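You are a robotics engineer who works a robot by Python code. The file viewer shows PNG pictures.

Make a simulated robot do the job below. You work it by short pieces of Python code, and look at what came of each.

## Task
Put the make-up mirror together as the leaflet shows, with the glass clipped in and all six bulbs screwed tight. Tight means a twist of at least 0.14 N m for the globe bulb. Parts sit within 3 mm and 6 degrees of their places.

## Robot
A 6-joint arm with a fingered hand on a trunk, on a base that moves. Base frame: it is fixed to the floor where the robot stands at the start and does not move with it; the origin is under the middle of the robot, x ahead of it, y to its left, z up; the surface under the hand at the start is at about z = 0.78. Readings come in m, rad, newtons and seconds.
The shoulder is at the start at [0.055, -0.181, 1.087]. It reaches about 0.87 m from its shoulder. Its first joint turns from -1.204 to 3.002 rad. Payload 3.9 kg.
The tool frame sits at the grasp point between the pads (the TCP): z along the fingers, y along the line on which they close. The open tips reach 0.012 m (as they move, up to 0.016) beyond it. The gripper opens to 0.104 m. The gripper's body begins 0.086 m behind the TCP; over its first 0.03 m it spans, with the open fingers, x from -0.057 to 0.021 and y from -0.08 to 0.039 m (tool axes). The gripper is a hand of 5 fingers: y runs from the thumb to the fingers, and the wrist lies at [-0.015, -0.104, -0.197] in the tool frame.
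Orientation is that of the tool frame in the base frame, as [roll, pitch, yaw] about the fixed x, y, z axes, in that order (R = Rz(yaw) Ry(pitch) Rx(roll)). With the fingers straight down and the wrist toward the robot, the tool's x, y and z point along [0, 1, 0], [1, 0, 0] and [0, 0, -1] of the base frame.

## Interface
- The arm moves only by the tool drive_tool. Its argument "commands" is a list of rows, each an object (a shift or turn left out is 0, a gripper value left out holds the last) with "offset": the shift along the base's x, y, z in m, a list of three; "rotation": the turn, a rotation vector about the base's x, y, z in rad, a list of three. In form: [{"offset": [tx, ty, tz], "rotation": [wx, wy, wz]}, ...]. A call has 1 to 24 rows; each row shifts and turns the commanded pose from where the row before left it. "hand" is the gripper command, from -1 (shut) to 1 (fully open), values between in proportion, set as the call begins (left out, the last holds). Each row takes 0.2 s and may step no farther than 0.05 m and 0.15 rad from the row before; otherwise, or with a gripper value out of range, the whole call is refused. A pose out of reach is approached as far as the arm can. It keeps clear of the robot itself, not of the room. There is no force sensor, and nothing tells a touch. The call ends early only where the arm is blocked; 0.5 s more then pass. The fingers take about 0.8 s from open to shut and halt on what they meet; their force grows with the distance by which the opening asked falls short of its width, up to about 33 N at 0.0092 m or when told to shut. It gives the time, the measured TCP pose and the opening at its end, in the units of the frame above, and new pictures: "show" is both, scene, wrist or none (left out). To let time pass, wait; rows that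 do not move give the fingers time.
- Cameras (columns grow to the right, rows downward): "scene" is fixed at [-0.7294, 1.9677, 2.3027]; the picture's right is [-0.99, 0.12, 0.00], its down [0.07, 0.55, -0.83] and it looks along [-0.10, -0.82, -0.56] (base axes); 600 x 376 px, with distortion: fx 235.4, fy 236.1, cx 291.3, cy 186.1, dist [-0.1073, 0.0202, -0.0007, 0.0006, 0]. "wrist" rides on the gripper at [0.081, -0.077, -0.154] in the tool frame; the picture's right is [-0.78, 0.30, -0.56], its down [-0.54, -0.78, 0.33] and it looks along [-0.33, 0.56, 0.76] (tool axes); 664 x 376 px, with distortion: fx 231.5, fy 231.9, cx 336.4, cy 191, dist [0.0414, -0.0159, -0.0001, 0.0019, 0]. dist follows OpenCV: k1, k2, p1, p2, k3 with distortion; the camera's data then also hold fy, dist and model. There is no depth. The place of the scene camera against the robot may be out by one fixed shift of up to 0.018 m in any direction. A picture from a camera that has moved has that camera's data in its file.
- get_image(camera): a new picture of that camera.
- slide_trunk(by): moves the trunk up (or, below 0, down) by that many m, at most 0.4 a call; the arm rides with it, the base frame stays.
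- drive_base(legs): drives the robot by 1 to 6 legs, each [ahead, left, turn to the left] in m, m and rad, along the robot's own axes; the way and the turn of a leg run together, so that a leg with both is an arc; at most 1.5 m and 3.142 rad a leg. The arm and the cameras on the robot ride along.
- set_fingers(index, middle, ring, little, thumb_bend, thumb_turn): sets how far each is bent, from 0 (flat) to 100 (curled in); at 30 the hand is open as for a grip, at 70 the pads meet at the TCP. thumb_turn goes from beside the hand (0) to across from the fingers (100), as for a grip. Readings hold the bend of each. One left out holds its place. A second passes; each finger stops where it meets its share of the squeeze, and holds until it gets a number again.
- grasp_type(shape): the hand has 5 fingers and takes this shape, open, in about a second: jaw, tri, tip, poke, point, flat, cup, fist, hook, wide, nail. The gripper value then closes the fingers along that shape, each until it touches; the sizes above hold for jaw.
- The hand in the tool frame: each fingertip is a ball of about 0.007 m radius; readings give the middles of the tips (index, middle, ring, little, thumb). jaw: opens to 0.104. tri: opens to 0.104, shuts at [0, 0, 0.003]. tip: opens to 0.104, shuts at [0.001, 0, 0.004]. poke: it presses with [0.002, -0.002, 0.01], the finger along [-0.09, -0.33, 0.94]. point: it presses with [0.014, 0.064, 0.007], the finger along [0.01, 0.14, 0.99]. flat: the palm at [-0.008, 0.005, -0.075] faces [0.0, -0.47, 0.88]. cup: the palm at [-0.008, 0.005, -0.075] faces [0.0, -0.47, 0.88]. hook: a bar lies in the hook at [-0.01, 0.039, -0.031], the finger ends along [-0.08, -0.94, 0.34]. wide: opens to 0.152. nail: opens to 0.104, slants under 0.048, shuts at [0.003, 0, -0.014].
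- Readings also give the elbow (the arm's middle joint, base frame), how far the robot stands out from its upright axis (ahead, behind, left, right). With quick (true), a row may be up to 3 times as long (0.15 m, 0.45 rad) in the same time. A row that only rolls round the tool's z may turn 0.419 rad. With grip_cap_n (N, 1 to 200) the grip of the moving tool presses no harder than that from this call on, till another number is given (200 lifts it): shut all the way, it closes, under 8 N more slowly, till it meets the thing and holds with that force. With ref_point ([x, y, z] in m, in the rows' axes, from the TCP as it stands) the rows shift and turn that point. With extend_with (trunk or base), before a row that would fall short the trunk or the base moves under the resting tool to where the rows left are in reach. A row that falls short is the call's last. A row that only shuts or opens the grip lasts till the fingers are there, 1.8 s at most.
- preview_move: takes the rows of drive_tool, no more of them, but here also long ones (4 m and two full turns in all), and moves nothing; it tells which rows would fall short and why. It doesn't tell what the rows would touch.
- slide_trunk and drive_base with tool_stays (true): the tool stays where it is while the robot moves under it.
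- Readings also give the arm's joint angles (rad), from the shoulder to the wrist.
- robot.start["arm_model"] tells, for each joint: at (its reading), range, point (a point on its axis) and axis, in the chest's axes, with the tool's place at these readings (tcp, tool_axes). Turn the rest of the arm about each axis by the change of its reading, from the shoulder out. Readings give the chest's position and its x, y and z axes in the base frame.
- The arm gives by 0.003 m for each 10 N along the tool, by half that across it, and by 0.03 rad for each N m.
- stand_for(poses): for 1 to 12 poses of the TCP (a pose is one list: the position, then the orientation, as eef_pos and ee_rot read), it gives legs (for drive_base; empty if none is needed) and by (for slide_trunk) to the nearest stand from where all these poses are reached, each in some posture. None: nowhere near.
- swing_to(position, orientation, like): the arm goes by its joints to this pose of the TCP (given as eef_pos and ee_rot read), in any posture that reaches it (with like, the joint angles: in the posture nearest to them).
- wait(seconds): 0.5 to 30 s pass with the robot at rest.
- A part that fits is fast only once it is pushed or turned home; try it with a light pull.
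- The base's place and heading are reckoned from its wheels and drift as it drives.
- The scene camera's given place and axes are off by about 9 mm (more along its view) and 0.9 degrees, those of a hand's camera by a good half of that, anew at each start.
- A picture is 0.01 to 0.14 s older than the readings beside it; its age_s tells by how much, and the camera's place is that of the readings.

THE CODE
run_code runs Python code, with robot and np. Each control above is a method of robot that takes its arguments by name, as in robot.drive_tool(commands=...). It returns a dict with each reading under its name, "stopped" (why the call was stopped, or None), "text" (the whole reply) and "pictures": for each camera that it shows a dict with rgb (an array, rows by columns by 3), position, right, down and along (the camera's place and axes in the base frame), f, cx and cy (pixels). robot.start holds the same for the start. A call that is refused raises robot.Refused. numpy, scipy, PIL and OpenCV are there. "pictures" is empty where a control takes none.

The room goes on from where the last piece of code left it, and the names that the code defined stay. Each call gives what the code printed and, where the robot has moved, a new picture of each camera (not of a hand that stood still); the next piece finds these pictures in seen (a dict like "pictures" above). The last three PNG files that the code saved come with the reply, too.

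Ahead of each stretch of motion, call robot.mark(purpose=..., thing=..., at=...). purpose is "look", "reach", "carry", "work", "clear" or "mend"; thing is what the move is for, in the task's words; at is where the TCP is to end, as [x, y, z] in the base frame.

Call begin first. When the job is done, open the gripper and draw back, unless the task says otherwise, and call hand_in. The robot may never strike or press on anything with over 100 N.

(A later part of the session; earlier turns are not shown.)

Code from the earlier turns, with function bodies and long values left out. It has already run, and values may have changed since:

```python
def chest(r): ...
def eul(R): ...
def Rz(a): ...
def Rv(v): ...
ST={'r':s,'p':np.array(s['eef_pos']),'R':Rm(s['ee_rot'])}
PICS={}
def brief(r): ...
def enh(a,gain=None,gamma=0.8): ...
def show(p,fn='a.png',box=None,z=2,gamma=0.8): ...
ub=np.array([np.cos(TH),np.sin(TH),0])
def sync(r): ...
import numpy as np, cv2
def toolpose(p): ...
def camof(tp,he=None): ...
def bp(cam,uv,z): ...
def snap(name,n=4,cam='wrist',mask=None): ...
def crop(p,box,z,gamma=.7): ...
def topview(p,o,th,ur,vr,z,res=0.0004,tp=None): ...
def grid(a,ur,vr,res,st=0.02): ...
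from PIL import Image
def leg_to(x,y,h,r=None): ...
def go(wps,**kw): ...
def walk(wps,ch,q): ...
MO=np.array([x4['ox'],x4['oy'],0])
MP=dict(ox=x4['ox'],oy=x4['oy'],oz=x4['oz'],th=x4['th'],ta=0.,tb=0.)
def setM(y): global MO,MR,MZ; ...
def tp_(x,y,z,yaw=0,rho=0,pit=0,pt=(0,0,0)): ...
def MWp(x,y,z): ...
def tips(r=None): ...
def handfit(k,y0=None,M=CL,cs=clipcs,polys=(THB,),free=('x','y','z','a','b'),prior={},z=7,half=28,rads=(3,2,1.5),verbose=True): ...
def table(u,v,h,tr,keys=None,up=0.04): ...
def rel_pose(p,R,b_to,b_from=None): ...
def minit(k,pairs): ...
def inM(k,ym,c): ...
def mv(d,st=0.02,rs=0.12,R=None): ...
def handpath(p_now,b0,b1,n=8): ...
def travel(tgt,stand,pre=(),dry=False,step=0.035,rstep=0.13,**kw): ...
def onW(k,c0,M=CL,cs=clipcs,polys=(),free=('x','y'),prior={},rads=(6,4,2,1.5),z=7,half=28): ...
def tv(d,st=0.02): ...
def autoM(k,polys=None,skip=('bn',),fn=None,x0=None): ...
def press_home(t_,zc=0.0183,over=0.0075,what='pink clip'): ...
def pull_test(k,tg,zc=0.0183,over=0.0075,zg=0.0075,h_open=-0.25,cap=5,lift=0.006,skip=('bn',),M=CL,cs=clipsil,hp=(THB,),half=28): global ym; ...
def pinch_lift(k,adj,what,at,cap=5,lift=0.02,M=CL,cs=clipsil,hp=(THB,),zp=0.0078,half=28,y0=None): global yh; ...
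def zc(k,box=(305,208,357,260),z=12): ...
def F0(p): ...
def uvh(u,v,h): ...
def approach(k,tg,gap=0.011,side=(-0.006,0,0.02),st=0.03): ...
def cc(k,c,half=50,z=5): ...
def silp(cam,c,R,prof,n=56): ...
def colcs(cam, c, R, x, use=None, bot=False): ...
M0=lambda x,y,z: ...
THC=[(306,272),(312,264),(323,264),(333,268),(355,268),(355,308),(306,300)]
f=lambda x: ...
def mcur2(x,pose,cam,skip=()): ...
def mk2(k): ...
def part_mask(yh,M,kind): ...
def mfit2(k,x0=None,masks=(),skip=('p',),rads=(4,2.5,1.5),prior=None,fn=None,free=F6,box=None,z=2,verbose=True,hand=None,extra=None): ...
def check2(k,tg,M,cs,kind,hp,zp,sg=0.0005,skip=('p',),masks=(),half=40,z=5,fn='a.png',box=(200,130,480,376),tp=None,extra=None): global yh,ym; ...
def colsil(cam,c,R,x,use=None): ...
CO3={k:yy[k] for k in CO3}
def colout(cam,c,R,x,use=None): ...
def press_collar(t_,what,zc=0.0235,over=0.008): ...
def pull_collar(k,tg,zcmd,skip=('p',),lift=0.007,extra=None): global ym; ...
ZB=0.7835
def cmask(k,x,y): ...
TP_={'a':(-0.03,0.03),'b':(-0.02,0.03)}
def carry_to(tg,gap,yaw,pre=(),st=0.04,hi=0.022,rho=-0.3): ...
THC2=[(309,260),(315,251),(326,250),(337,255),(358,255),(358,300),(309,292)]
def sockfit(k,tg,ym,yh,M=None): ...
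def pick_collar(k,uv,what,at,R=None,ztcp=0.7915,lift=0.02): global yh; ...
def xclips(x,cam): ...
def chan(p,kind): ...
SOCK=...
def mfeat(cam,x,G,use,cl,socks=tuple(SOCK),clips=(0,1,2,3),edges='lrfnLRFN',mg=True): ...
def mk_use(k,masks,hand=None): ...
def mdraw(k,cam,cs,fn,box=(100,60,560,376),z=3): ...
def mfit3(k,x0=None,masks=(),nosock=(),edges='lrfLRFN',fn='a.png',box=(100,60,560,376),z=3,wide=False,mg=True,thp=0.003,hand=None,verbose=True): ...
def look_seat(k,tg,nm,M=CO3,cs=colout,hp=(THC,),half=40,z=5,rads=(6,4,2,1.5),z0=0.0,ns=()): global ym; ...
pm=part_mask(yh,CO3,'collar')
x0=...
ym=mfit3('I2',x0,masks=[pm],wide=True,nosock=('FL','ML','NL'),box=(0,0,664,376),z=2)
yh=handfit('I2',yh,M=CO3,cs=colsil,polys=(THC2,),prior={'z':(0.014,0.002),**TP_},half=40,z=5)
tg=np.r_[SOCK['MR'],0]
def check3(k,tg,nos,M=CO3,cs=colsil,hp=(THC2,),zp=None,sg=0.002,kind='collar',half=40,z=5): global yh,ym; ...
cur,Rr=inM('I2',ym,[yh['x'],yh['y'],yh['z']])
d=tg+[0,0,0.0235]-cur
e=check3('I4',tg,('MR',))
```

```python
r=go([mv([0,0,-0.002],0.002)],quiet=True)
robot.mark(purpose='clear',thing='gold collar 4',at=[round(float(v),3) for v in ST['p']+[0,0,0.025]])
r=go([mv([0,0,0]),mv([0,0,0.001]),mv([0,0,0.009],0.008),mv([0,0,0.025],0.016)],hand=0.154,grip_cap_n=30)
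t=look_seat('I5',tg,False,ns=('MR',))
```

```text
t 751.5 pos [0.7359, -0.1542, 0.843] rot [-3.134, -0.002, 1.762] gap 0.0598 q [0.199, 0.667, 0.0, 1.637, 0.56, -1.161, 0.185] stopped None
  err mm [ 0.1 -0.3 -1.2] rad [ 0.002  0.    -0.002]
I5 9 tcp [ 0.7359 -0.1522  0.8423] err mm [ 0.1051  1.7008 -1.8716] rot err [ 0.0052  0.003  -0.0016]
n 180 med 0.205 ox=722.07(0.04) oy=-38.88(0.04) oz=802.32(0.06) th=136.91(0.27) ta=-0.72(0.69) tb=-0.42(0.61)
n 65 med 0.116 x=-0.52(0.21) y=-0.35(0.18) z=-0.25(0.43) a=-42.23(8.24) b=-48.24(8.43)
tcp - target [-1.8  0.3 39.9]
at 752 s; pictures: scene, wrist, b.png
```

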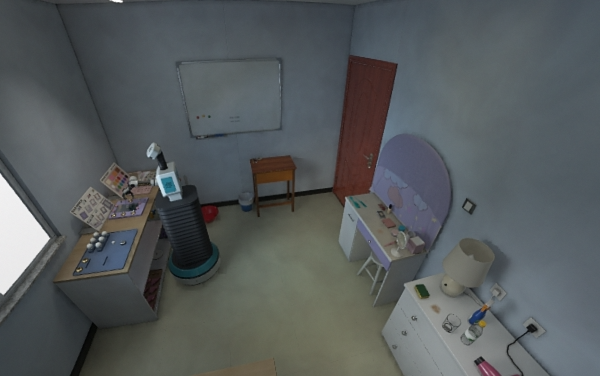

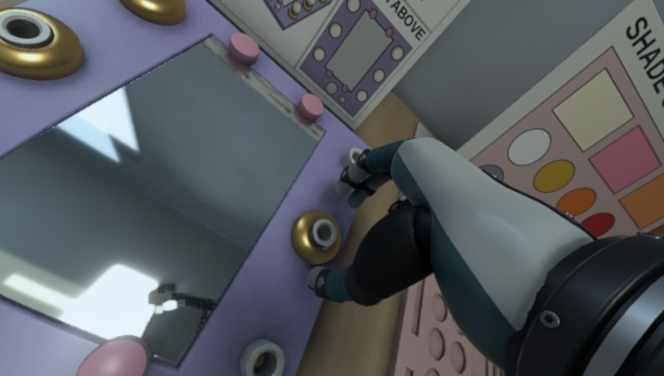

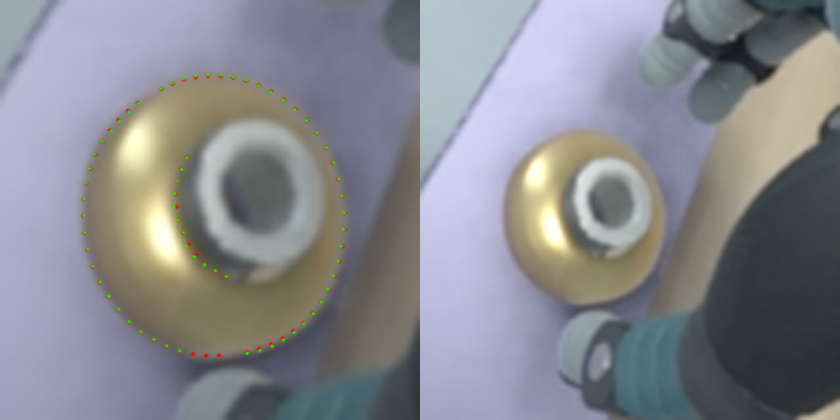

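```python
setM(dict(ym,ta=0,tb=0))
for st in [(0.13,0.50,0.8),(0.135,0.52,0.85),(0.135,0.56,0.8),(0.135,0.58,0.7),(0.135,0.6,0.9),(0.14,0.55,1.0)]: table(*st,0.15,keys=['r4','r6'])
ks=[k for k in PICS if 'r' in PICS[k] and PICS[k].get('position') is not None and abs(PICS[k]['position'][1]-0.62)<0.2 and PICS[k]['position'][2]<1.3]
print([(k,toolpose(PICS[k])[0].round(2).tolist(),int(np.degrees(eul(toolpose(PICS[k])[1])[2])-90)) for k in ks])
a=topview(PICS['I1'],(0,0),0,(0.68,0.86),(0.54,0.80),ZB+0.007,res=0.0004); Image.fromarray(grid(a,(0.68,0.86),(0.54,0.80),0.0004,0.02)).save('a.png')
```

```text
(0.13, 0.5, 0.8, 0.15) r4[-50..90] r6[-20..80]
(0.135, 0.52, 0.85, 0.15) r4[-60..90] r6[-40..90]
(0.135, 0.56, 0.8, 0.15) r4[-70..90] r6[-40..90]
(0.135, 0.58, 0.7, 0.15) r4[-60..80] r6[-40..80]
(0.135, 0.6, 0.9, 0.15) r4[-80..70,90..100] r6[-60..90]
(0.14, 0.55, 1.0, 0.15) r4[-80..110] r6[-60..100]
[('mat1', [0.7, 0.59, 1.09], 12), ('g1', [0.53, 0.43, 0.94], 6), ('g2', [0.54, 0.54, 0.8], 6), ('g3', [0.54, 0.54, 0.78], 6), ('g4', [0.54, 0.54, 0.79], 6), ('g5', [0.54, 0.54, 0.78], 6), ('g6', [0.56, 0.54, 0.78], 6), ('g7', [0.55, 0.54, 0.78], 6), ('g8', [0.55, 0.54, 0.78], 6), ('g9', [0.52, 0.4, 0.8], 7), ('g10', [0.55, 0.43, 0.79], 7), ('g11', [0.56, 0.44, 0.79], 7), ('g12', [0.55, 0.56, 0.79], 13), ('g13', [0.55, 0.56, 0.78], 14), ('g14', [0.56, 0.51, 0.8], 14), ('g15', [0.56, 0.51, 0.78], 14), ('g16', [0.56, 0.51, 0.78], 14), ('g17', [0.56, 0.51, 0.79], 13), ('g18', [0.56, 0.51, 0.78], 14), ('g19', [0.56, 0.51, 0.78], 14), ('g20', [0.56, 0.51, 0.78], 14), ('g21', [0.56, 0.51, 0.78], 14), ('g22', [0.56, 0.51, 0.78], 14), ('g23', [0.56, 0.51, 0.79], 14), ('g24', [0.56, 0.51, 0.79], 14), ('n1', [0.58, 0.46, 0.84], -20), ('s1', [0.6, 0.45, 0.83], -76), ('s2', [0.54, 0.44, 0.82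], -76), ('s3', [0.54, 0.44, 0.82], -76), ('s4', [0.54, 0.44, 0.81], -76), ('s5', [0.54, 0.45, 0.81], -76), ('s6', [0.54, 0.45, 0.81], -76), ('s7', [0.54, 0.45, 0.81], -76), ('s8', [0.54, 0.46, 0.81], -76), ('s9', [0.54, 0.47, 0.81], -76), ('s10', [0.54, 0.47, 0.81], -76), ('a1', [0.56, 0.68, 0.8], -75), ('a2', [0.56, 0.67, 0.78], -82), ('a3', [0.56, 0.68, 0.78], -83), ('a4', [0.56, 0.68, 0.78], -82), ('a5', [0.56, 0.67, 0.78], -84), ('a6', [0.55, 0.67, 0.78], -86), ('a7', [0.57, 0.44, 0.8], 11), ('a8', [0.57, 0.45, 0.8], 11), ('a9', [0.57, 0.45, 0.8], 11), ('a10', [0.57, 0.45, 0.8], 11), ('a11', [0.57, 0.45, 0.8], 11), ('a12', [0.54, 0.44, 0.8], 10), ('n2', [0.57, 0.49, 0.81], -79), ('n3', [0.57, 0.49, 0.83], -79), ('n4', [0.57, 0.49, 0.83], -79), ('n5', [0.57, 0.49, 0.83], -79), ('n6', [0.56, 0.49, 0.79], -54), ('n70', [0.56, 0.49, 0.79], -54), ('n71', [0.56, 0.49, 0.79], -54), ('n72', [0.56, 0.49, 0.78], -54), ('n8', [0.56, 0.5, 0.79], -54), ('n9', [0.56, 0.5, 0.78], -54), ('n10', [0.56, 0.51, 0.79], -54), ('n11', [0.56, 0.5, 0.78], -54), ('n12', [0.56, 0.48, 0.78], -54), ('w1', [0.55, 0.51, 0.8], 9), ('w2', [0.56, 0.51, 0.79], 9), ('w3', [0.56, 0.51, 0.78], 9), ('w4', [0.56, 0.51, 0.78], 9), ('w5', [0.56, 0.51, 0.78], 9), ('w6', [0.56, 0.51, 0.78], 9), ('w7', [0.56, 0.51, 0.79], 9), ('w8', [0.54, 0.45, 0.82], 10), ('w9', [0.61, 0.47, 0.83], 10), ('k1', [0.6, 0.48, 0.85], 13), ('k2', [0.61, 0.48, 0.81], -76), ('k3', [0.61, 0.48, 0.8], -76), ('k4', [0.61, 0.48, 0.8], -76), ('k5', [0.59, 0.47, 0.8], -76), ('k6', [0.59, 0.47, 0.8], -76), ('k7', [0.59, 0.47, 0.8], -76), ('k8', [0.59, 0.48, 0.8], -76), ('k9', [0.59, 0.48, 0.8], -76), ('k10', [0.59, 0.48, 0.8], -76), ('k11', [0.59, 0.48, 0.8], -76), ('k12', [0.59, 0.48, 0.8], -76), ('k13', [0.55, 0.46, 0.8], -76), ('k14', [0.55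, 0.46, 0.84], -76), ('k15', [0.54, 0.55, 0.85], -74), ('k16', [0.62, 0.73, 0.83], 18), ('k17', [0.62, 0.72, 0.8], 18), ('k18', [0.62, 0.72, 0.8], 18), ('k19', [0.62, 0.73, 0.81], 18), ('k20', [0.6, 0.49, 0.82], -76), ('k21', [0.6, 0.49, 0.82], -76), ('k22', [0.6, 0.49, 0.8], -76), ('k23', [0.6, 0.48, 0.8], -76), ('k24', [0.6, 0.49, 0.8], -76), ('k25', [0.6, 0.49, 0.8], -76), ('k26', [0.59, 0.49, 0.8], -76), ('k27', [0.6, 0.49, 0.81], -76), ('k28', [0.59, 0.49, 0.8], -76), ('k29', [0.59, 0.49, 0.8], -76), ('k30', [0.62, 0.51, 0.81], -69), ('k31', [0.65, 0.45, 0.8], -71), ('m2', [0.56, 0.57, 0.82], 13), ('m3', [0.56, 0.57, 0.78], 13), ('m4', [0.56, 0.57, 0.78], 13), ('m5', [0.56, 0.57, 0.78], 13), ('m6', [0.56, 0.57, 0.8], 14), ('m7', [0.61, 0.58, 0.79], 13), ('m8', [0.61, 0.58, 0.79], 13), ('m9', [0.61, 0.58, 0.78], 12), ('m10', [0.61, 0.58, 0.78], 13), ('m11', [0.61, 0.58, 0.8], 12), ('p0', [0.61, 0.58, 0.8], 12), ('p1', [0.58, 0.56, 0.81], 0), ('p2', [0.63, 0.61, 0.82], 1), ('p3', [0.63, 0.61, 0.82], 1), ('p4', [0.63, 0.61, 0.82], 1), ('p5', [0.63, 0.6, 0.78], 1), ('p6', [0.63, 0.6, 0.77], 1), ('p7', [0.62, 0.6, 0.78], 1), ('p8', [0.61, 0.6, 0.77], 1), ('p9', [0.6, 0.6, 0.78], 1), ('q1', [0.6, 0.61, 0.8], 1), ('q2', [0.6, 0.61, 0.8], 1), ('q3', [0.59, 0.61, 0.79], 1), ('q4', [0.58, 0.61, 0.78], 2), ('q5', [0.57, 0.61, 0.78], 2), ('q6', [0.57, 0.61, 0.82], 2), ('q7', [0.58, 0.61, 0.8], 2), ('q8', [0.58, 0.61, 0.8], 2), ('q9', [0.59, 0.61, 0.81], 2), ('q10', [0.57, 0.61, 0.81], 1), ('q11', [0.57, 0.61, 0.83], 1), ('r1', [0.62, 0.67, 0.81], -86), ('r2', [0.61, 0.67, 0.8], -86), ('r3', [0.61, 0.67, 0.8], -86), ('r4', [0.61, 0.67, 0.79], -85), ('r5', [0.6, 0.67, 0.81], -86), ('r6', [0.61, 0.66, 0.8], -89), ('r7', [0.6, 0.66, 0.8], -88), ('r8', [0.61, 0.67, 0.79], -88), ('r9',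 [0.55, 0.66, 0.89], -89), ('r10', [0.55, 0.66, 0.89], -89), ('t1', [0.6, 0.67, 0.85], -92), ('t2', [0.6, 0.67, 0.8], -94), ('t3', [0.6, 0.67, 0.79], -92), ('t4', [0.59, 0.67, 0.8], -93), ('t5', [0.59, 0.67, 0.8], -94), ('t6', [0.59, 0.68, 0.79], -92), ('t7', [0.59, 0.67, 0.79], -92), ('t8', [0.59, 0.67, 0.79], -93), ('t9', [0.59, 0.67, 0.79], -92), ('u1', [0.59, 0.67, 0.8], -96), ('v1', [0.58, 0.69, 0.81], -78), ('v2', [0.58, 0.69, 0.8], -69), ('v3', [0.57, 0.69, 0.79], -77), ('v4', [0.57, 0.69, 0.79], -77), ('v5', [0.57, 0.69, 0.79], -77), ('v6', [0.57, 0.69, 0.79], -78), ('x1', [0.66, 0.7, 0.8], 4), ('x2', [0.66, 0.69, 0.78], 4), ('x3', [0.66, 0.69, 0.78], 3), ('x4p', [0.65, 0.69, 0.79], 4), ('y1', [0.65, 0.69, 0.79], 4), ('y2', [0.65, 0.69, 0.79], 4), ('y3', [0.65, 0.69, 0.79], 3), ('y4', [0.65, 0.69, 0.78], 4), ('y5', [0.64, 0.69, 0.79], 4), ('y6', [0.65, 0.69, 0.79], 4), ('z1', [0.66, 0.69, 0.8], 4), ('z2', [0.65, 0.69, 0.78], 4), ('z3', [0.64, 0.69, 0.78], 4), ('z4', [0.64, 0.69, 0.79], 4), ('b1', [0.57, 0.67, 0.78], -94), ('b2', [0.57, 0.67, 0.78], -96), ('b3', [0.57, 0.67, 0.78], -97), ('b4', [0.57, 0.67, 0.78], -100), ('q0', [0.57, 0.67, 0.78], -100), ('c1', [0.58, 0.62, 0.85], -94), ('c2', [0.53, 0.52, 0.93], 14), ('c3', [0.5, 0.49, 0.8], -266), ('c6', [0.49, 0.51, 0.78], -266), ('c7', [0.49, 0.52, 0.78], -266), ('c8', [0.49, 0.52, 0.79], -266), ('d1', [0.49, 0.52, 0.78], -266), ('d2', [0.49, 0.53, 0.78], -265), ('d6', [0.49, 0.59, 0.93], -265), ('d7', [0.49, 0.63, 0.97], -265), ('d8', [0.49, 0.63, 0.96], -265), ('d9', [0.51, 0.64, 0.96], -268), ('d10', [0.51, 0.64, 0.96], -268), ('d11', [0.51, 0.64, 0.97], -268), ('d12', [0.51, 0.64, 1.0], -268), ('d13', [0.51, 0.63, 0.99], 31), ('d14', [0.51, 0.63, 0.99], 31), ('d15', [0.53, 0.61, 1.05], 32), ('A3', [0.51, 0.74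, 0.8], 11), ('A4', [0.49, 0.72, 0.84], 4), ('A5', [0.54, 0.72, 0.8], 4), ('A6', [0.52, 0.68, 0.83], 4), ('A7', [0.53, 0.71, 0.8], 4), ('A8', [0.53, 0.71, 0.8], 4), ('A9', [0.53, 0.7, 0.85], 4), ('A10', [0.51, 0.57, 0.8], 4), ('A11', [0.52, 0.67, 0.82], 4), ('A12', [0.52, 0.67, 0.8], 4), ('A13', [0.51, 0.67, 0.8], 4), ('A14', [0.52, 0.67, 0.81], 4), ('A15', [0.49, 0.63, 0.88], 31), ('C1', [0.49, 0.58, 0.86], 35), ('C2', [0.5, 0.57, 0.8], 35), ('C3', [0.5, 0.57, 0.8], 35), ('C4', [0.5, 0.57, 0.81], 35), ('D1', [0.7, 0.59, 0.9], 44), ('D2', [0.71, 0.63, 0.79], 65), ('D3', [0.71, 0.62, 0.81], 64), ('D3b', [0.71, 0.62, 0.81], 64), ('E1', [0.62, 0.59, 0.88], 84), ('E2', [0.63, 0.61, 0.8], 84), ('E3', [0.63, 0.61, 0.82], 84), ('H1', [0.66, 0.52, 0.84], 86), ('H1d', [0.66, 0.52, 0.79], -266), ('H1l', [0.66, 0.52, 0.81], -266), ('I1', [0.66, 0.68, 0.89], 39), ('I1d', [0.67, 0.69, 0.8], 39), ('I1l', [0.67, 0.68, 0.81], 39)]
at 752 s; pictures: a.png
```

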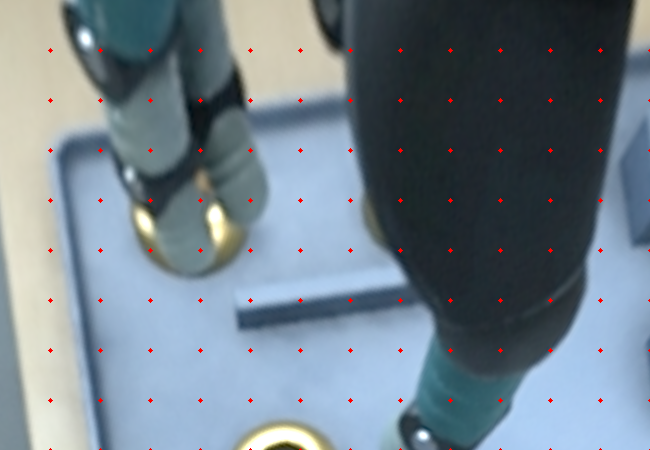

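```python
table(0.135,0.53,0.92,0.15,keys=['r4','r6'])
T4=uvh(0.135,0.53,0.92); c4=np.array([0.778,0.632,ZB])
robot.mark(purpose='reach',thing='gold collar 5',at=[0.778,0.632,0.792])
t=tp_(c4[0]-0.008,c4[1],0.895,84,-0.4)
w=rel_pose(*t,T4); print(handpath(w[0],ST['r']['robot x, y, heading'],T4).round(3))
r=travel(t,T4,pre=[(ST['p']+[0,0.005,0.025],ST['R'])],dry=True)
```

```text
(0.135, 0.53, 0.92, 0.15) r4[-70..100] r6[-50..90]
[[ 0.746 -0.222  0.127]
 [ 0.778 -0.118  0.14 ]
 [ 0.801 -0.012  0.15 ]
 [ 0.817  0.095  0.155]
 [ 0.824  0.203  0.156]
 [ 0.823  0.312  0.153]
 [ 0.814  0.42   0.145]
 [ 0.796  0.527  0.134]
 [ 0.77   0.632  0.118]]
arm to [ 0.746 -0.222  0.895] yaw 48.6 margin 0.5 hand path x [0.75 0.78 0.8  0.82 0.82 0.82 0.81 0.8  0.77] base u max 0.156
NOT MOVED
at 752 s; pictures: none, as the robot has not moved
```

```python
def travel2(tgt,stand,pre=(),dry=False,step=0.035,rstep=0.13,back=0.0,**kw):
    b0=np.array(ST['r']['robot x, y, heading']); mid=(b0+np.array(stand))/2; mid[:2]-=back*ub[:2]
    w=rel_pose(*tgt,stand); W=list(pre)+[w+(step,rstep)]
    m,Q=walk([(ST['p'],ST['R'])]+W,chest(ST['r']),np.array(ST['r']['joint angles']))
    L1=leg_to(*mid); L2=leg_to(*stand,r={'robot x, y, heading':mid}); loc=Rz(-b0[2])@(w[0]-[b0[0],b0[1],0]); out=[]
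    for b,L in ((b0,L1),(mid,L2)):
        for f in np.linspace(0,1,5):
            ps=L[2]*f; V=np.array([[np.sin(ps),-(1-np.cos(ps))],[1-np.cos(ps),np.sin(ps)]])/L[2] if abs(L[2])>1e-4 else f*np.eye(2)
            bb=np.array([b[0],b[1],0])+Rz(b[2])@np.r_[V@L[:2],0]; out.append(np.r_[(bb+Rz(b[2]+ps)@loc)[:2],(Rz(0.1114-MP['th'])@(bb-MO)+[0.7243,-0.0558,0])@ub])
    hp=np.array(out)
    print('arm to',w[0].round(3),'yaw',round(np.degrees(eul(w[1])[2])-90,1),'margin',m.min().round(2),'hand path x',hp[:,0].round(2),'base u max',hp[:,2].max().round(3))
    if dry or m.min()<0.02 or hp[:,2].max()>0.147: print('NOT MOVED'); return None
    r=go(W,quiet=True,**kw)
    if r['stopped']: return r
    r=robot.drive_base(legs=[L1,L2]); sync(r); brief(r); print(r['robot x, y, heading'],r['text'].split('time:')[0]); return r
r=travel2(t,T4,pre=[(ST['p']+[0,0.0,0.025],ST['R'])])
if r: p=snap('J1',6); show(p,'a.png')
```

```text
arm to [ 0.746 -0.222  0.895] yaw 48.6 margin 0.5 hand path x [0.75 0.77 0.78 0.79 0.79 0.79 0.8  0.8  0.79 0.77] base u max 0.143
t 757.0 pos [0.7735, 0.6377, 0.8929] rot [-3.138, -0.004, 3.052] gap 0.0598 q [0.412, 0.925, 0.0, 1.323, 1.286, -1.311, -0.735] stopped None
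[0.0676, 0.5408, 0.958] 
J1 7 tcp [0.7733 0.6374 0.8916] err mm [-0.2301 -0.2681 -1.3216] rot err [-0.0026  0.0048 -0.0001]
at 757 s; pictures: scene, wrist, a.png
```

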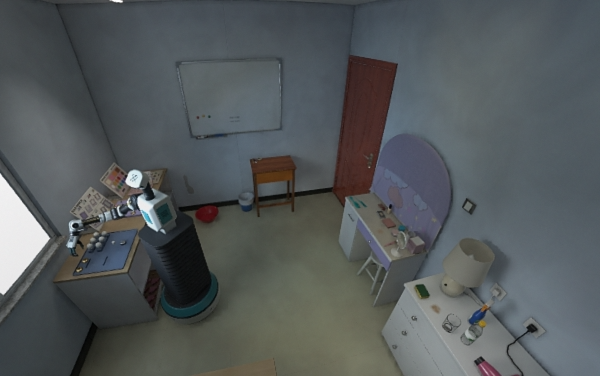

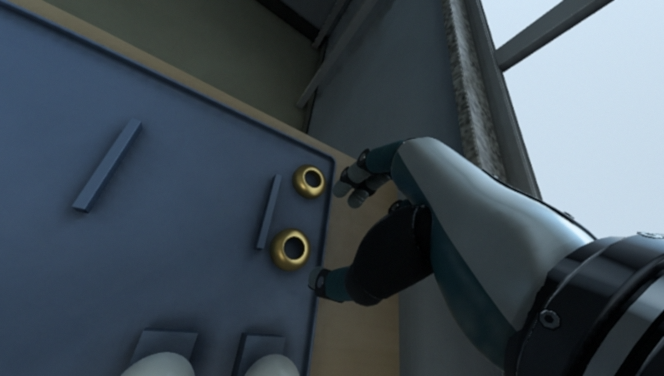

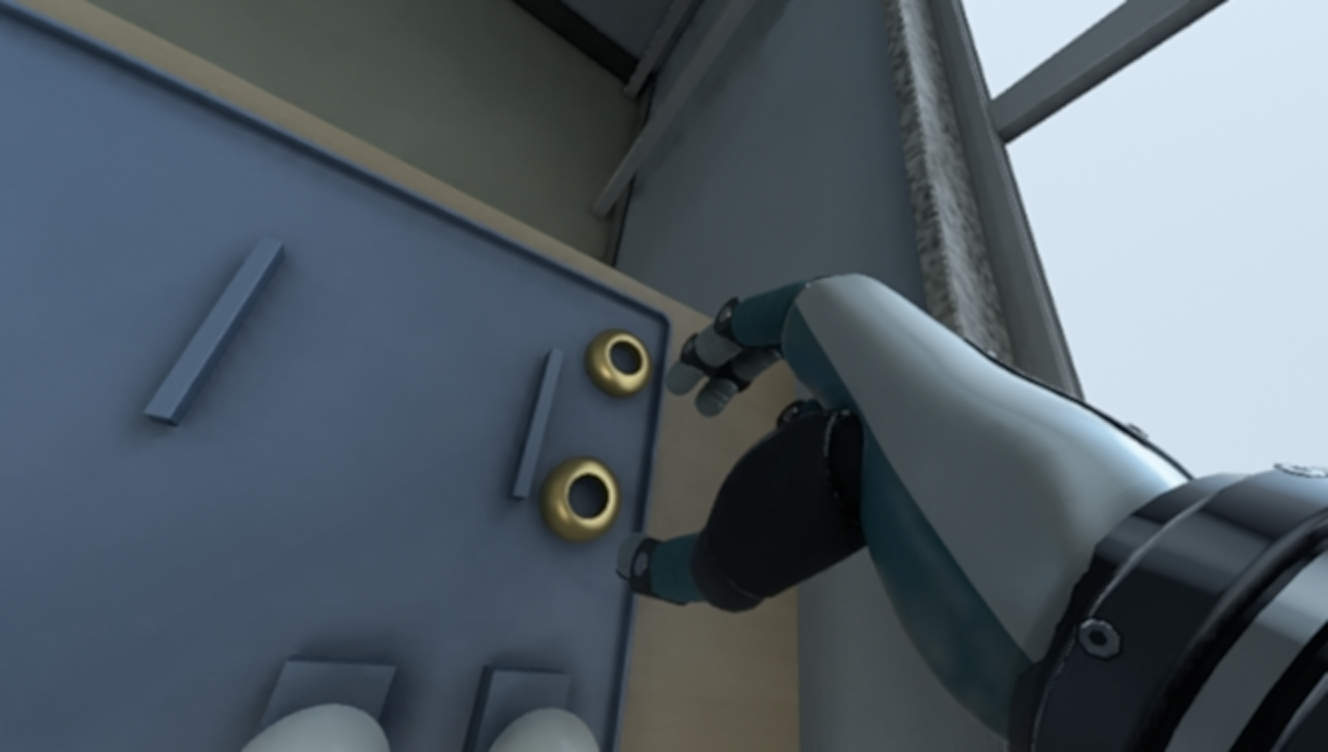

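```python
cam=camof(toolpose(PICS['J1']))
c4=onW('J1',bp(cam,[(290,250)],ZB+0.007)[0]-[0,0,0.007],M=CO3,cs=colout,polys=(THC,),half=36,z=5)
c6=onW('J1',bp(cam,[(309,181)],ZB+0.007)[0]-[0,0,0.007],M=CO3,cs=colout,polys=(THC,),half=36,z=5); print(c4,c6)
ur=(0.70,0.84); vr=(0.55,0.80); res=0.00025
a=enh(topview(PICS['J1'],(0,0),0,ur,vr,ZB+0.007,res=res),gamma=.7).copy()
px=lambda P:(int((vr[1]-P[1])/res),int((ur[1]-P[0])/res))
for c,yaw in ((c4,85),(c6,90)):
    R=tp_(0,0,0,yaw,0)[1]
    for f in ([0.0093,0.0364-0.001,0],[-0.009,0.0366-0.001,0],[0.0003,-0.0379-0.001,0]): cv2.circle(a,px(c+R@f),int(0.007/res),(255,0,0),1)
    cv2.circle(a,px(c),int(0.024/res),(0,255,0),1)
Image.fromarray(a).save('a.png')
```

```text
n 68 med 0.428 x=1.81(0.11) y=2.72(0.15)
n 68 med 0.525 x=1.47(0.18) y=2.96(0.11)
[0.7779 0.6374 0.7835] [0.7705 0.7309 0.7835]
at 757 s; pictures: a.png
```

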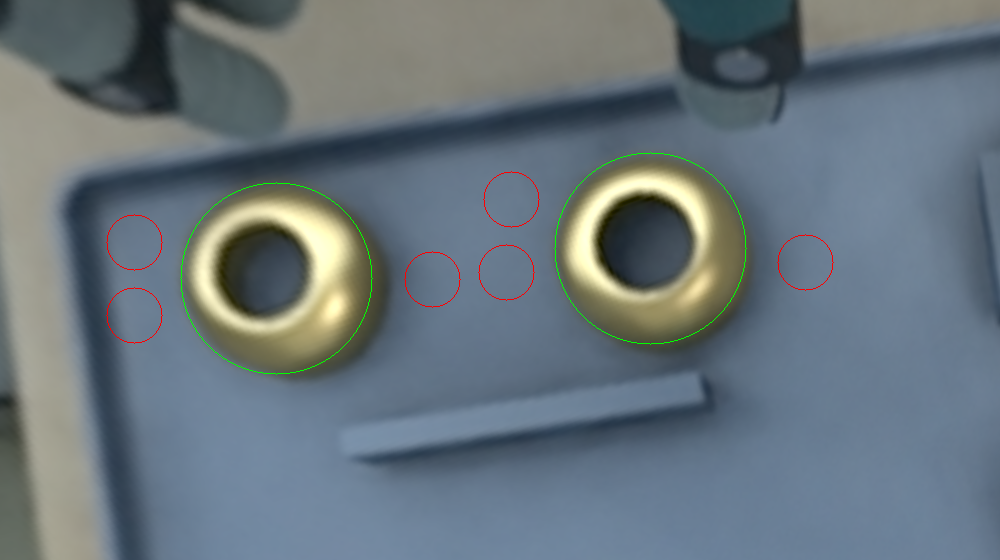

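```python
pick_collar('J1',(290,250),'gold collar 5',MWp(*SOCK['FR'],0.012),R=tp_(0,0,0,85,-0.4)[1],ztcp=0.791)
```

```text
n 68 med 0.428 x=1.81(0.11) y=2.72(0.15)
[0.7779 0.6374 0.7835]
t 759.0 pos [0.7807, 0.6368, 0.7957] rot [-3.14, 0.0, 3.053] gap 0.0598 q [0.489, 0.763, 0.0, 1.004, 1.196, -1.21, -0.998] stopped None
  err mm [2.6 0.1 3.4] rad [ 0.005 -0.    -0.001]
tips [[8.8, 37.6, 3.0], [-9.1, 36.2, 3.4], [0.9, -38.1, 2.8]] z [0.7926 0.7922 0.793 ]
J1d 7 tcp [0.7784 0.6361 0.7949] err mm [ 0.3545 -0.5646  2.6206] rot err [ 0.004   0.003  -0.0028]
n 68 med 0.146 x=0.64(0.17) y=0.99(0.17) z=12.30(0.31) a=-19.65(6.44) b=-5.25(6.74)
tips [[8.5, 29.4, 5.5], [-8.6, 26.9, 3.5], [0.4, -31.1, 3.0]] z [0.792  0.794  0.7945]
t 761.1 pos [0.7773, 0.6355, 0.8138] rot [-3.133, 0.001, 3.053] gap 0.0413 q [0.454, 0.796, 0.0, 1.093, 1.208, -1.232, -0.93] stopped None
  err mm [-0.4 -1.2  1.5] rad [-0.002 -0.001 -0.001]
tips [[9.1, 26.8, 4.0], [-8.9, 26.1, 4.4], [0.0, -30.4, 2.5]] z [0.8096 0.8092 0.8116]
J1l 7 tcp [0.7766 0.6338 0.8121] err mm [-1.0854 -2.9188 -0.1969] rot err [-0.0026  0.0049 -0.0039]
n 65 med 0.124 x=1.19(0.16) y=-2.20(0.20) z=11.98(0.33) a=-26.04(6.55) b=-2.83(6.10)
at 761 s; pictures: scene, wrist, a.png
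```

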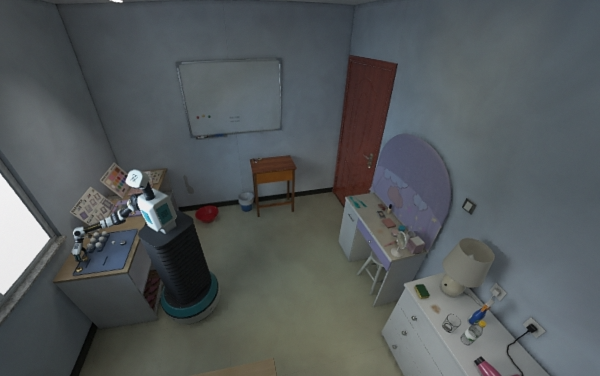

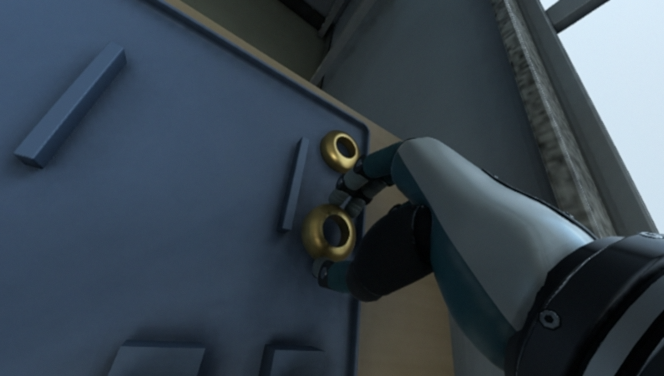

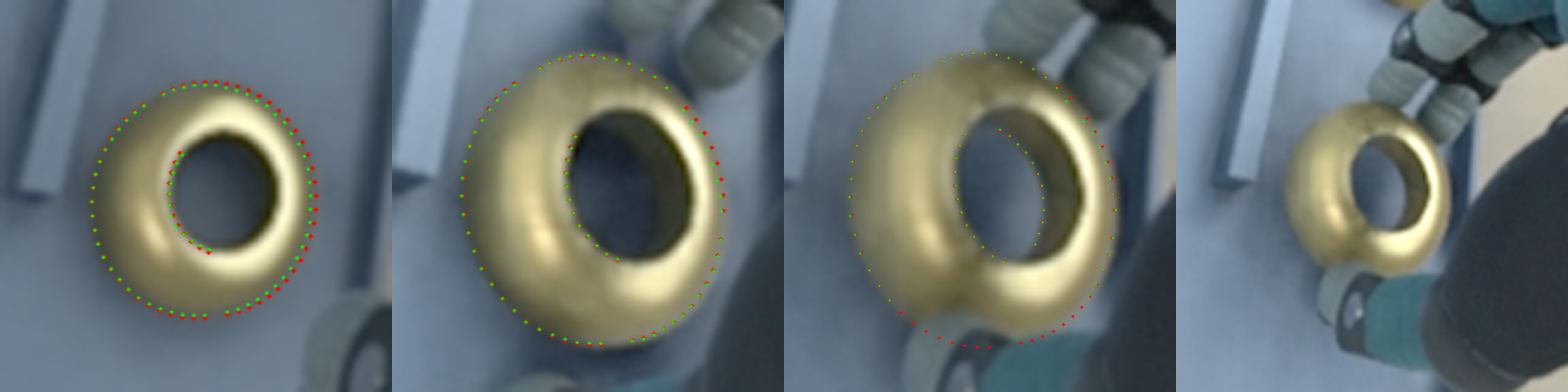

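```python
SM=uvh(0.128,0.11,0.29); tg=np.r_[SOCK['FR'],0]
P=MWp(0.04,-0.11,0); t=tp_(P[0],P[1],0.892,22,-0.3)
r=travel2(t,SM,pre=[(ST['p']+[-0.003,0.0,0.04],ST['R'],0.02)],step=0.025)
if r:
    p=snap('J2',8); yh=handfit('J2',yh,M=CO3,cs=colsil,polys=(THC2,),prior={'z':(0.013,0.001),**TP_},half=40,z=5); pm=part_mask(yh,CO3,'collar'); tips()
    ym=mfit3('J2',masks=[pm],wide=True,nosock=(),box=(0,0,664,376),z=2)
```

```text
arm to [0.762 0.727 0.892] yaw 58.8 margin 0.37 hand path x [0.76 0.79 0.8  0.81 0.81 0.81 0.81 0.81 0.8  0.78] base u max 0.146
t 767.2 pos [0.7793, -0.1293, 0.891] rot [-3.129, 0.0, 1.975] gap 0.0387 q [0.473, 0.637, 0.0, 1.456, 0.695, -1.29, -0.143] stopped None
[0.1074, 0.1302, 0.331] 
J2 9 tcp [ 0.7776 -0.1271  0.8896] err mm [-1.6632  2.1969 -1.417 ] rot err [ 0.0045  0.0012 -0.0007]
n 65 med 0.103 x=0.49(0.19) y=-1.06(0.22) z=14.54(0.39) a=-74.72(6.48) b=-33.36(6.78)
tips [[9.1, 26.8, 4.0], [-8.9, 26.1, 4.4], [-0.2, -29.8, 4.0]] z [0.8867 0.8863 0.8874]
n 216 med 0.173 ox=725.40(0.04) oy=-35.68(0.05) oz=801.47(0.07) th=141.54(0.32) ta=0.19(0.78) tb=-1.15(0.82)
at 767 s; pictures: scene, wrist, a.png
```

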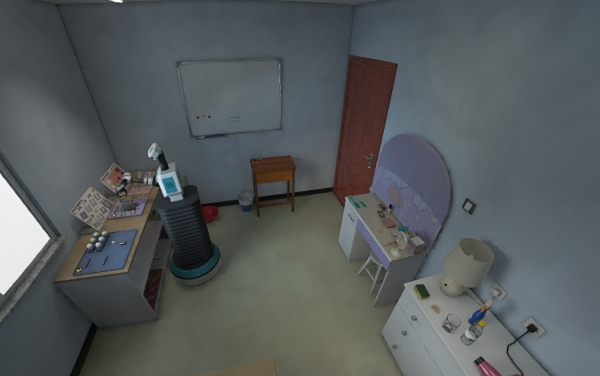

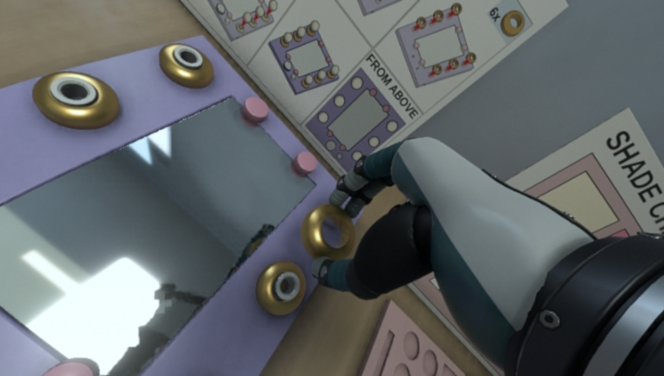

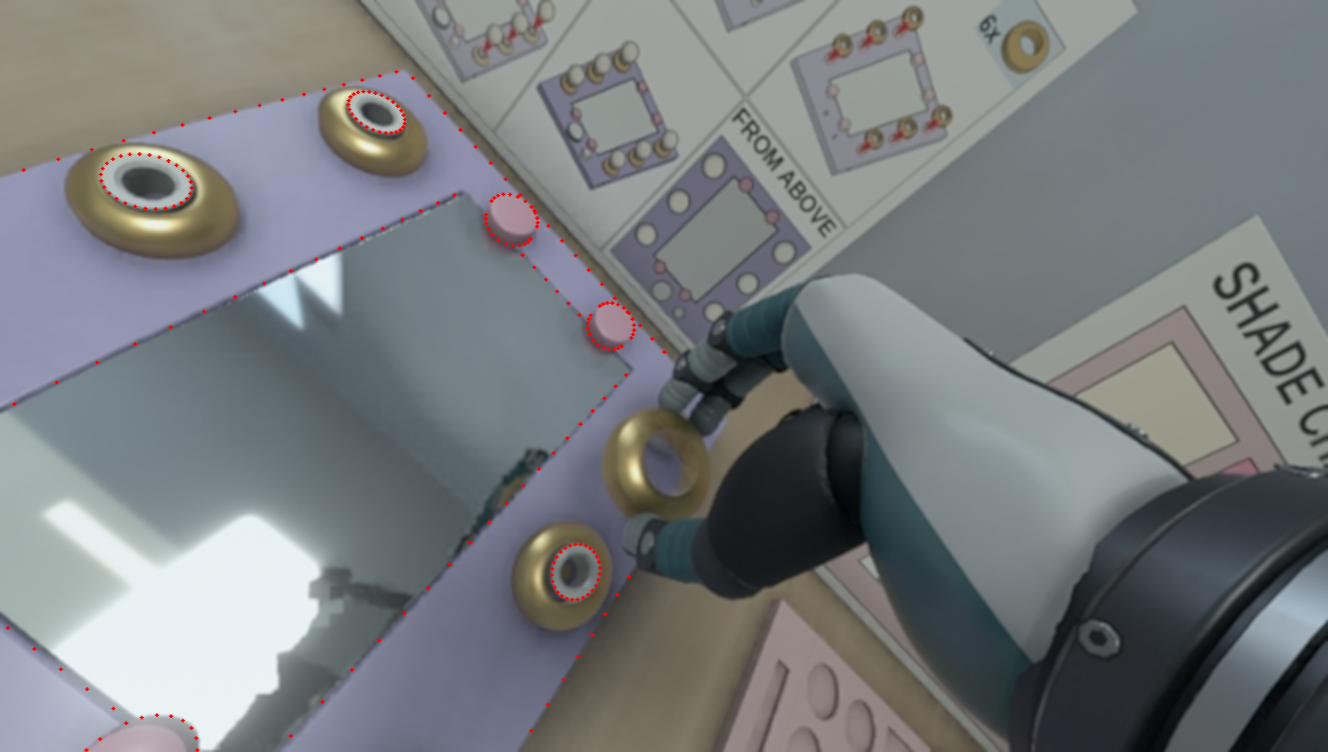

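```python
setM(dict(ym,ta=0,tb=0))
cur,Rr=inM('J2',ym,[yh['x'],yh['y'],yh['z']]); d=tg+[0,0,0.0235]-cur; print(d)
W=[mv(d+[-0.004,0,0.018],0.022),mv(d+[0,0,0.006],0.012),mv(d,0.006)]
m,Q=walk([(ST['p'],ST['R'])]+W,chest(ST['r']),np.array(ST['r']['joint angles'])); print(m.min())
if m.min()>0.02:
    r=go(W,smooth=1); tips(); e=check3('J3',tg,('FR',))
```

```text
[ 0.0609 -0.0169 -0.0501]
0.24965537149112735
t 769.6 pos [0.8409, -0.1368, 0.8403] rot [-3.129, 0.0, 1.975] gap 0.0387 q [0.777, 0.511, 0.0, 0.873, 0.627, -1.093, -0.447] stopped None
  err mm [-1.1  0.6 -0.6] rad [0. 0. 0.]
tips [[9.1, 26.8, 4.0], [-8.9, 26.1, 4.4], [-0.2, -29.8, 4.0]] z [0.836  0.8356 0.8367]
J3 9 tcp [ 0.841  -0.1345  0.8383] err mm [-0.9367  2.8778 -2.6397] rot err [ 0.0031  0.0016 -0.0019]
n 65 med 0.121 x=0.57(0.22) y=-1.34(0.26) z=14.18(0.48) a=-65.59(9.49) b=-38.02(7.71)
n 131 med 0.25 ox=725.70(0.04) oy=-34.69(0.07) oz=800.79(0.16) th=140.37(0.43) ta=0.73(1.12) tb=-3.90(1.41)
part - target mm [ 0.23 -0.27 22.99] tilt deg [-3.2  1.1] tcp z over frame 37.1
at 770 s; pictures: scene, wrist, a.png, b.png
```

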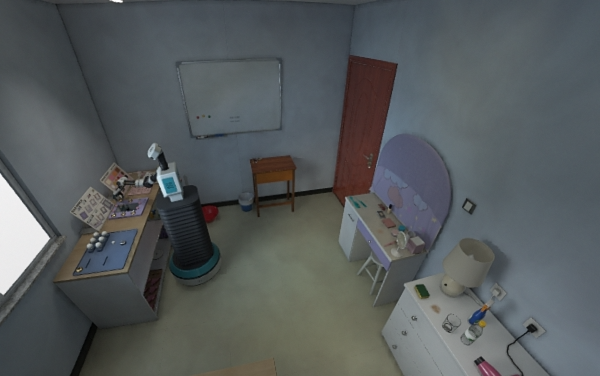

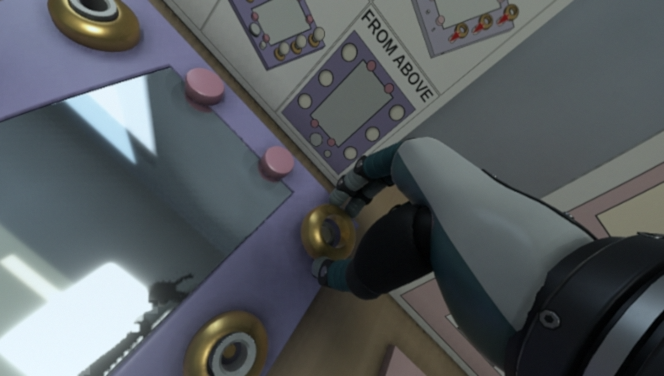

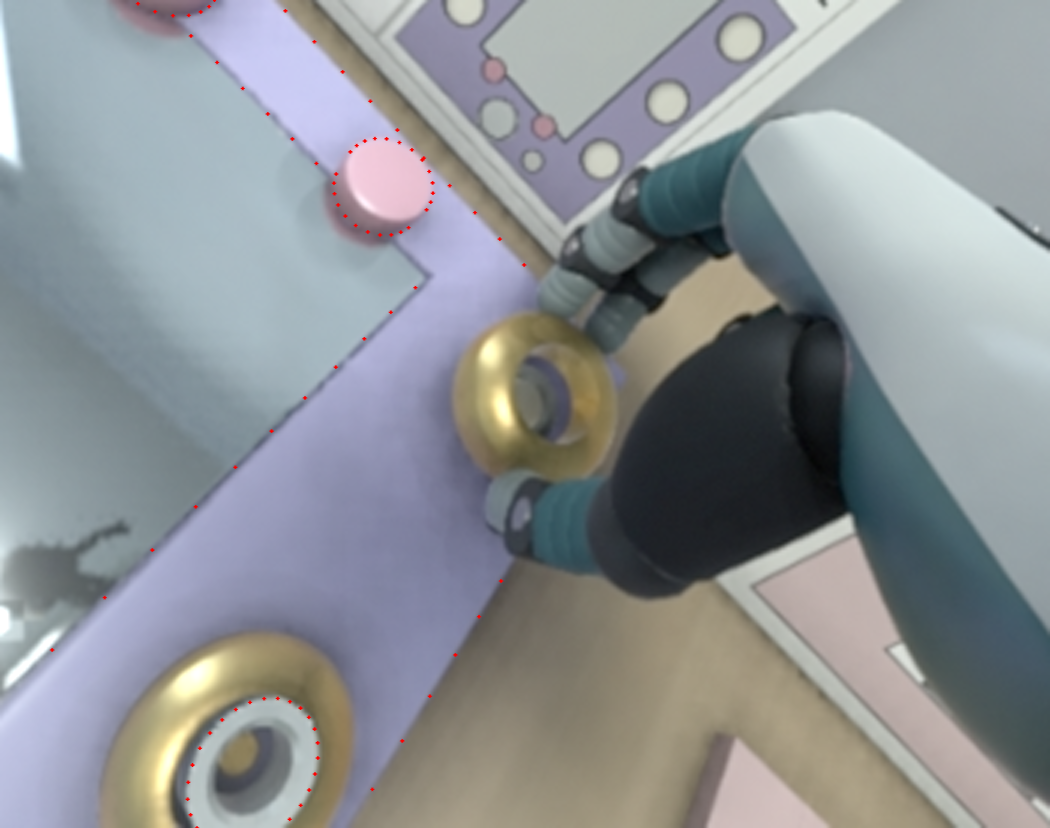

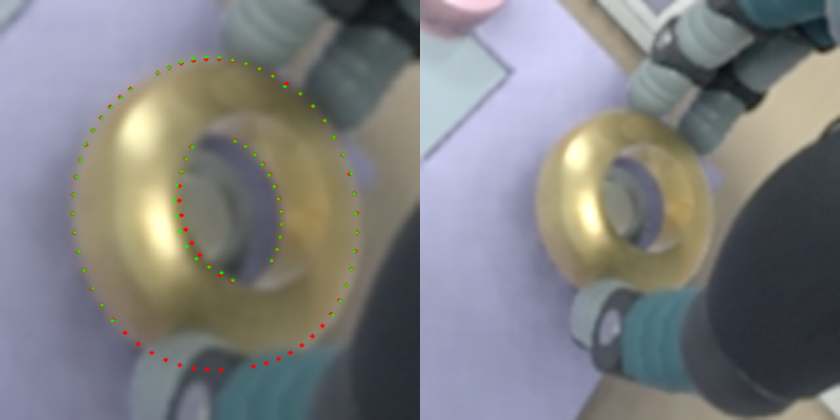

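```python
r=go([mv([-e[0],-e[1],-0.003],0.003),mv([-e[0],-e[1],-0.020],0.003)]); tips()
e=check3('J4',tg,('FR',))
```

```text
t 771.6 pos [0.8402, -0.1368, 0.8205] rot [-3.129, 0.0, 1.975] gap 0.0385 q [0.787, 0.497, 0.0, 0.801, 0.63, -1.038, -0.483] stopped None
  err mm [-1.5  0.4 -0.4] rad [0. 0. 0.]
tips [[9.1, 26.8, 4.0], [-8.9, 26.1, 4.4], [-0.2, -29.8, 4.0]] z [0.8162 0.8158 0.8169]
J4 9 tcp [ 0.8412 -0.1354  0.8197] err mm [-0.5278  1.7863 -1.2047] rot err [ 0.0025  0.0005 -0.0024]
n 53 med 0.101 x=0.39(0.23) y=-1.36(0.28) z=13.79(0.50) a=-58.83(8.57) b=-57.67(9.93)
n 109 med 0.224 ox=726.18(0.05) oy=-36.51(0.11) oz=801.24(0.19) th=140.58(0.71) ta=-0.43(1.41) tb=-5.70(1.67)
part - target mm [-0.02  0.52  4.04] tilt deg [-3.1  2.3] tcp z over frame 17.8
at 772 s; pictures: scene, wrist, a.png, b.png
```

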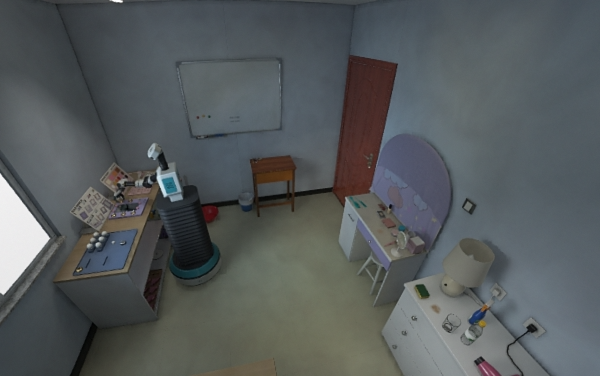

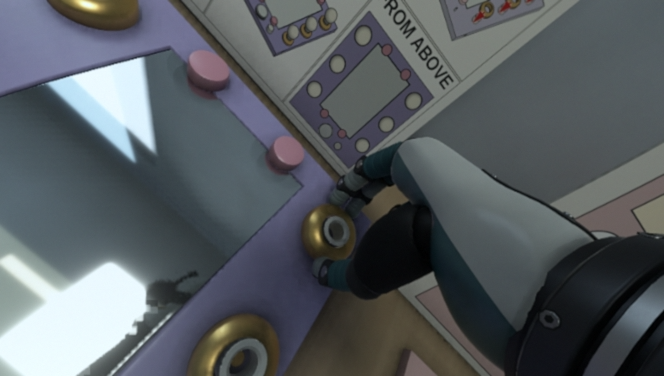

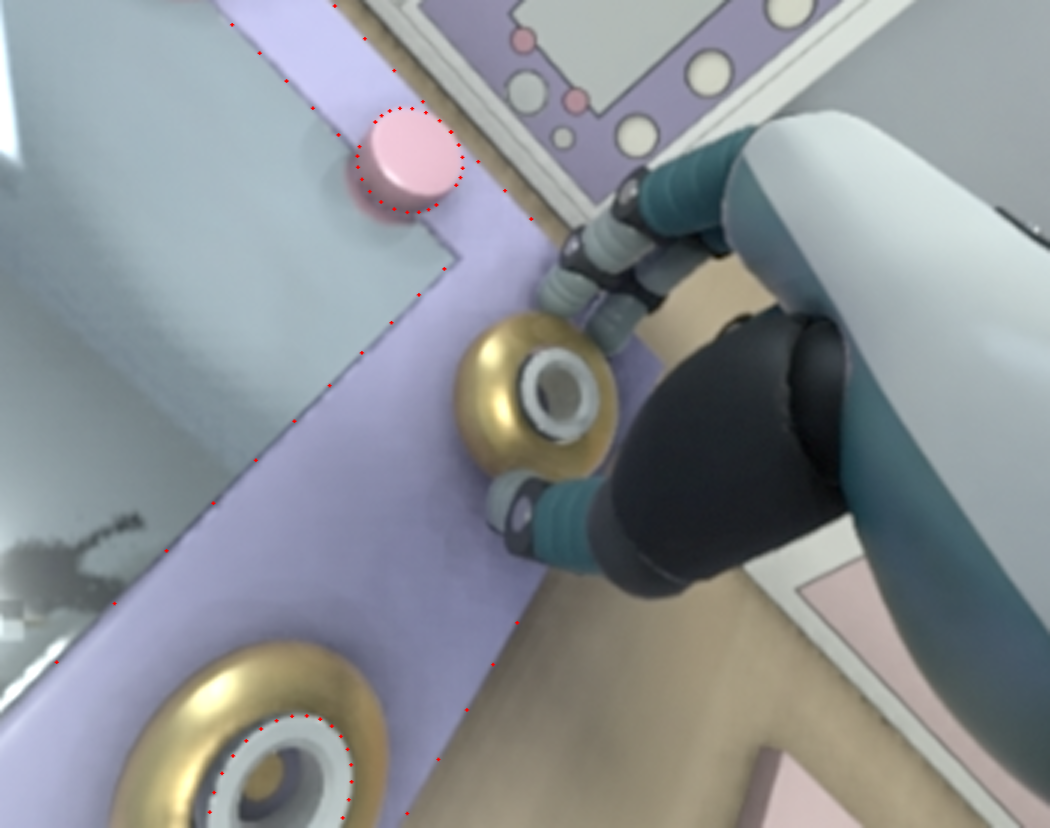

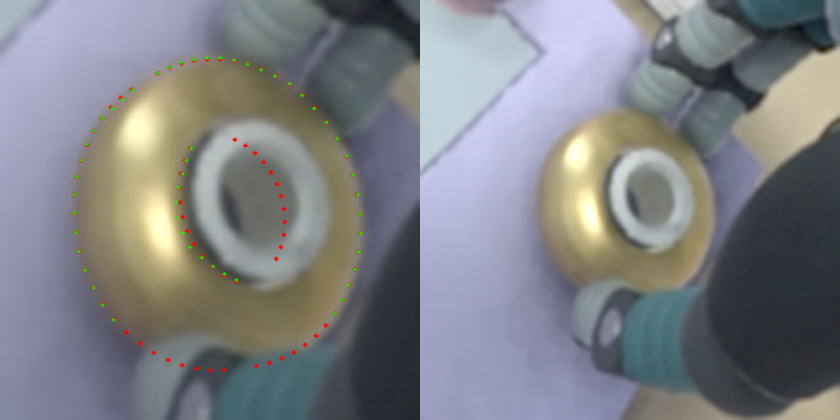

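```python
r=go([mv([0,0,-0.0025],0.003)],quiet=True)
robot.mark(purpose='clear',thing='gold collar 5',at=[round(float(v),3) for v in ST['p']+[0,0,0.025]])
r=go([mv([0,0,0]),mv([0,0,0.001]),mv([-0.0005,0,0.009],0.008),mv([-0.002,0,0.025],0.016)],hand=0.10,grip_cap_n=30)
t=look_seat('J5',tg,False,ns=('FR',))
```

```text
t 774.5 pos [0.8375, -0.1365, 0.8427] rot [-3.129, 0.002, 1.975] gap 0.0562 q [0.749, 0.517, 0.0, 0.927, 0.627, -1.112, -0.421] stopped None
  err mm [-2.2  1.  -0.7] rad [-0.002 -0.001  0.   ]
J5 9 tcp [ 0.8353 -0.1345  0.8418] err mm [-4.4325  2.944  -1.6623] rot err [ 0.0042  0.0014 -0.0013]
n 142 med 0.208 ox=723.91(0.04) oy=-35.97(0.07) oz=801.57(0.15) th=140.35(0.35) ta=1.70(1.01) tb=-1.70(1.26)
n 64 med 0.117 x=-0.20(0.25) y=-0.36(0.15) z=-0.34(0.45) a=-38.38(8.98) b=-55.82(8.45)
tcp - target [-1.9  1.4 40.2]
at 775 s; pictures: scene, wrist, b.png
```

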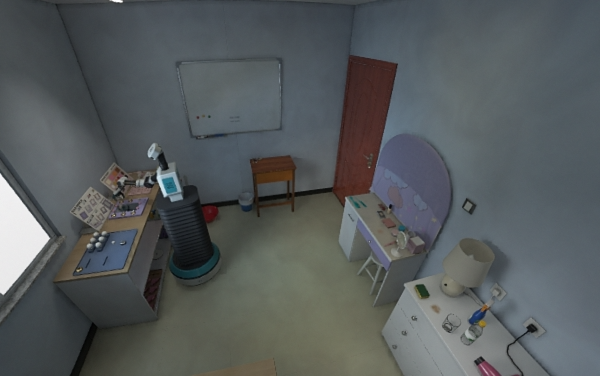

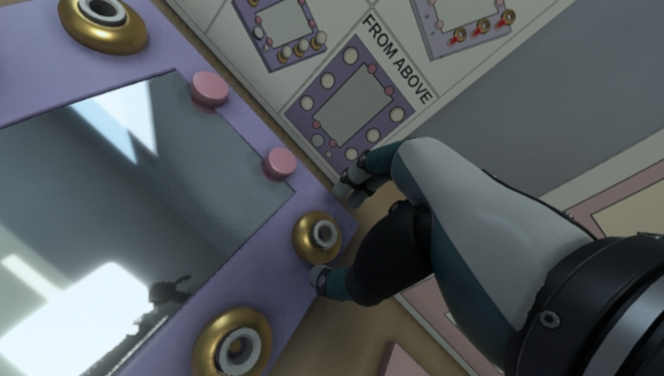

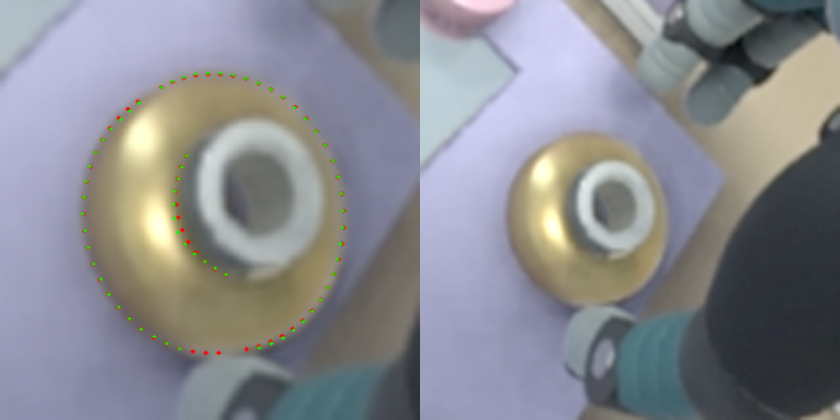

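```python
setM(dict(ym,ta=0,tb=0)); table(0.133,0.58,0.92,0.15,keys=['r6'])
T6=uvh(0.133,0.58,0.92)
robot.mark(purpose='reach',thing='gold collar 6',at=[0.77,0.733,0.792])
t=tp_(0.764,0.730,0.893,80,-0.4)
r=travel2(t,T6,pre=[(ST['p']+[-0.012,0.0,0.025],ST['R'])],back=0.005)
if r: p=snap('K1',6); show(p,'a.png')
```

```text
(0.133, 0.58, 0.92, 0.15) r6[-60..90]
arm to [ 0.767 -0.169  0.893] yaw 44.6 margin 0.27 hand path x [0.77 0.79 0.8  0.8  0.79 0.79 0.8  0.8  0.78 0.76] base u max 0.138
t 779.5 pos [0.7507, 0.732, 0.8937] rot [-3.136, 0.002, 2.982] gap 0.0562 q [0.506, 0.785, 0.0, 1.323, 1.084, -1.335, -0.621] stopped None
[0.0468, 0.5823, 0.963] 
K1 7 tcp [0.7493 0.7329 0.8936] err mm [-1.3907  0.8795 -0.068 ] rot err [-0.0001  0.005  -0.0009]
at 779 s; pictures: scene, wrist, a.png
```

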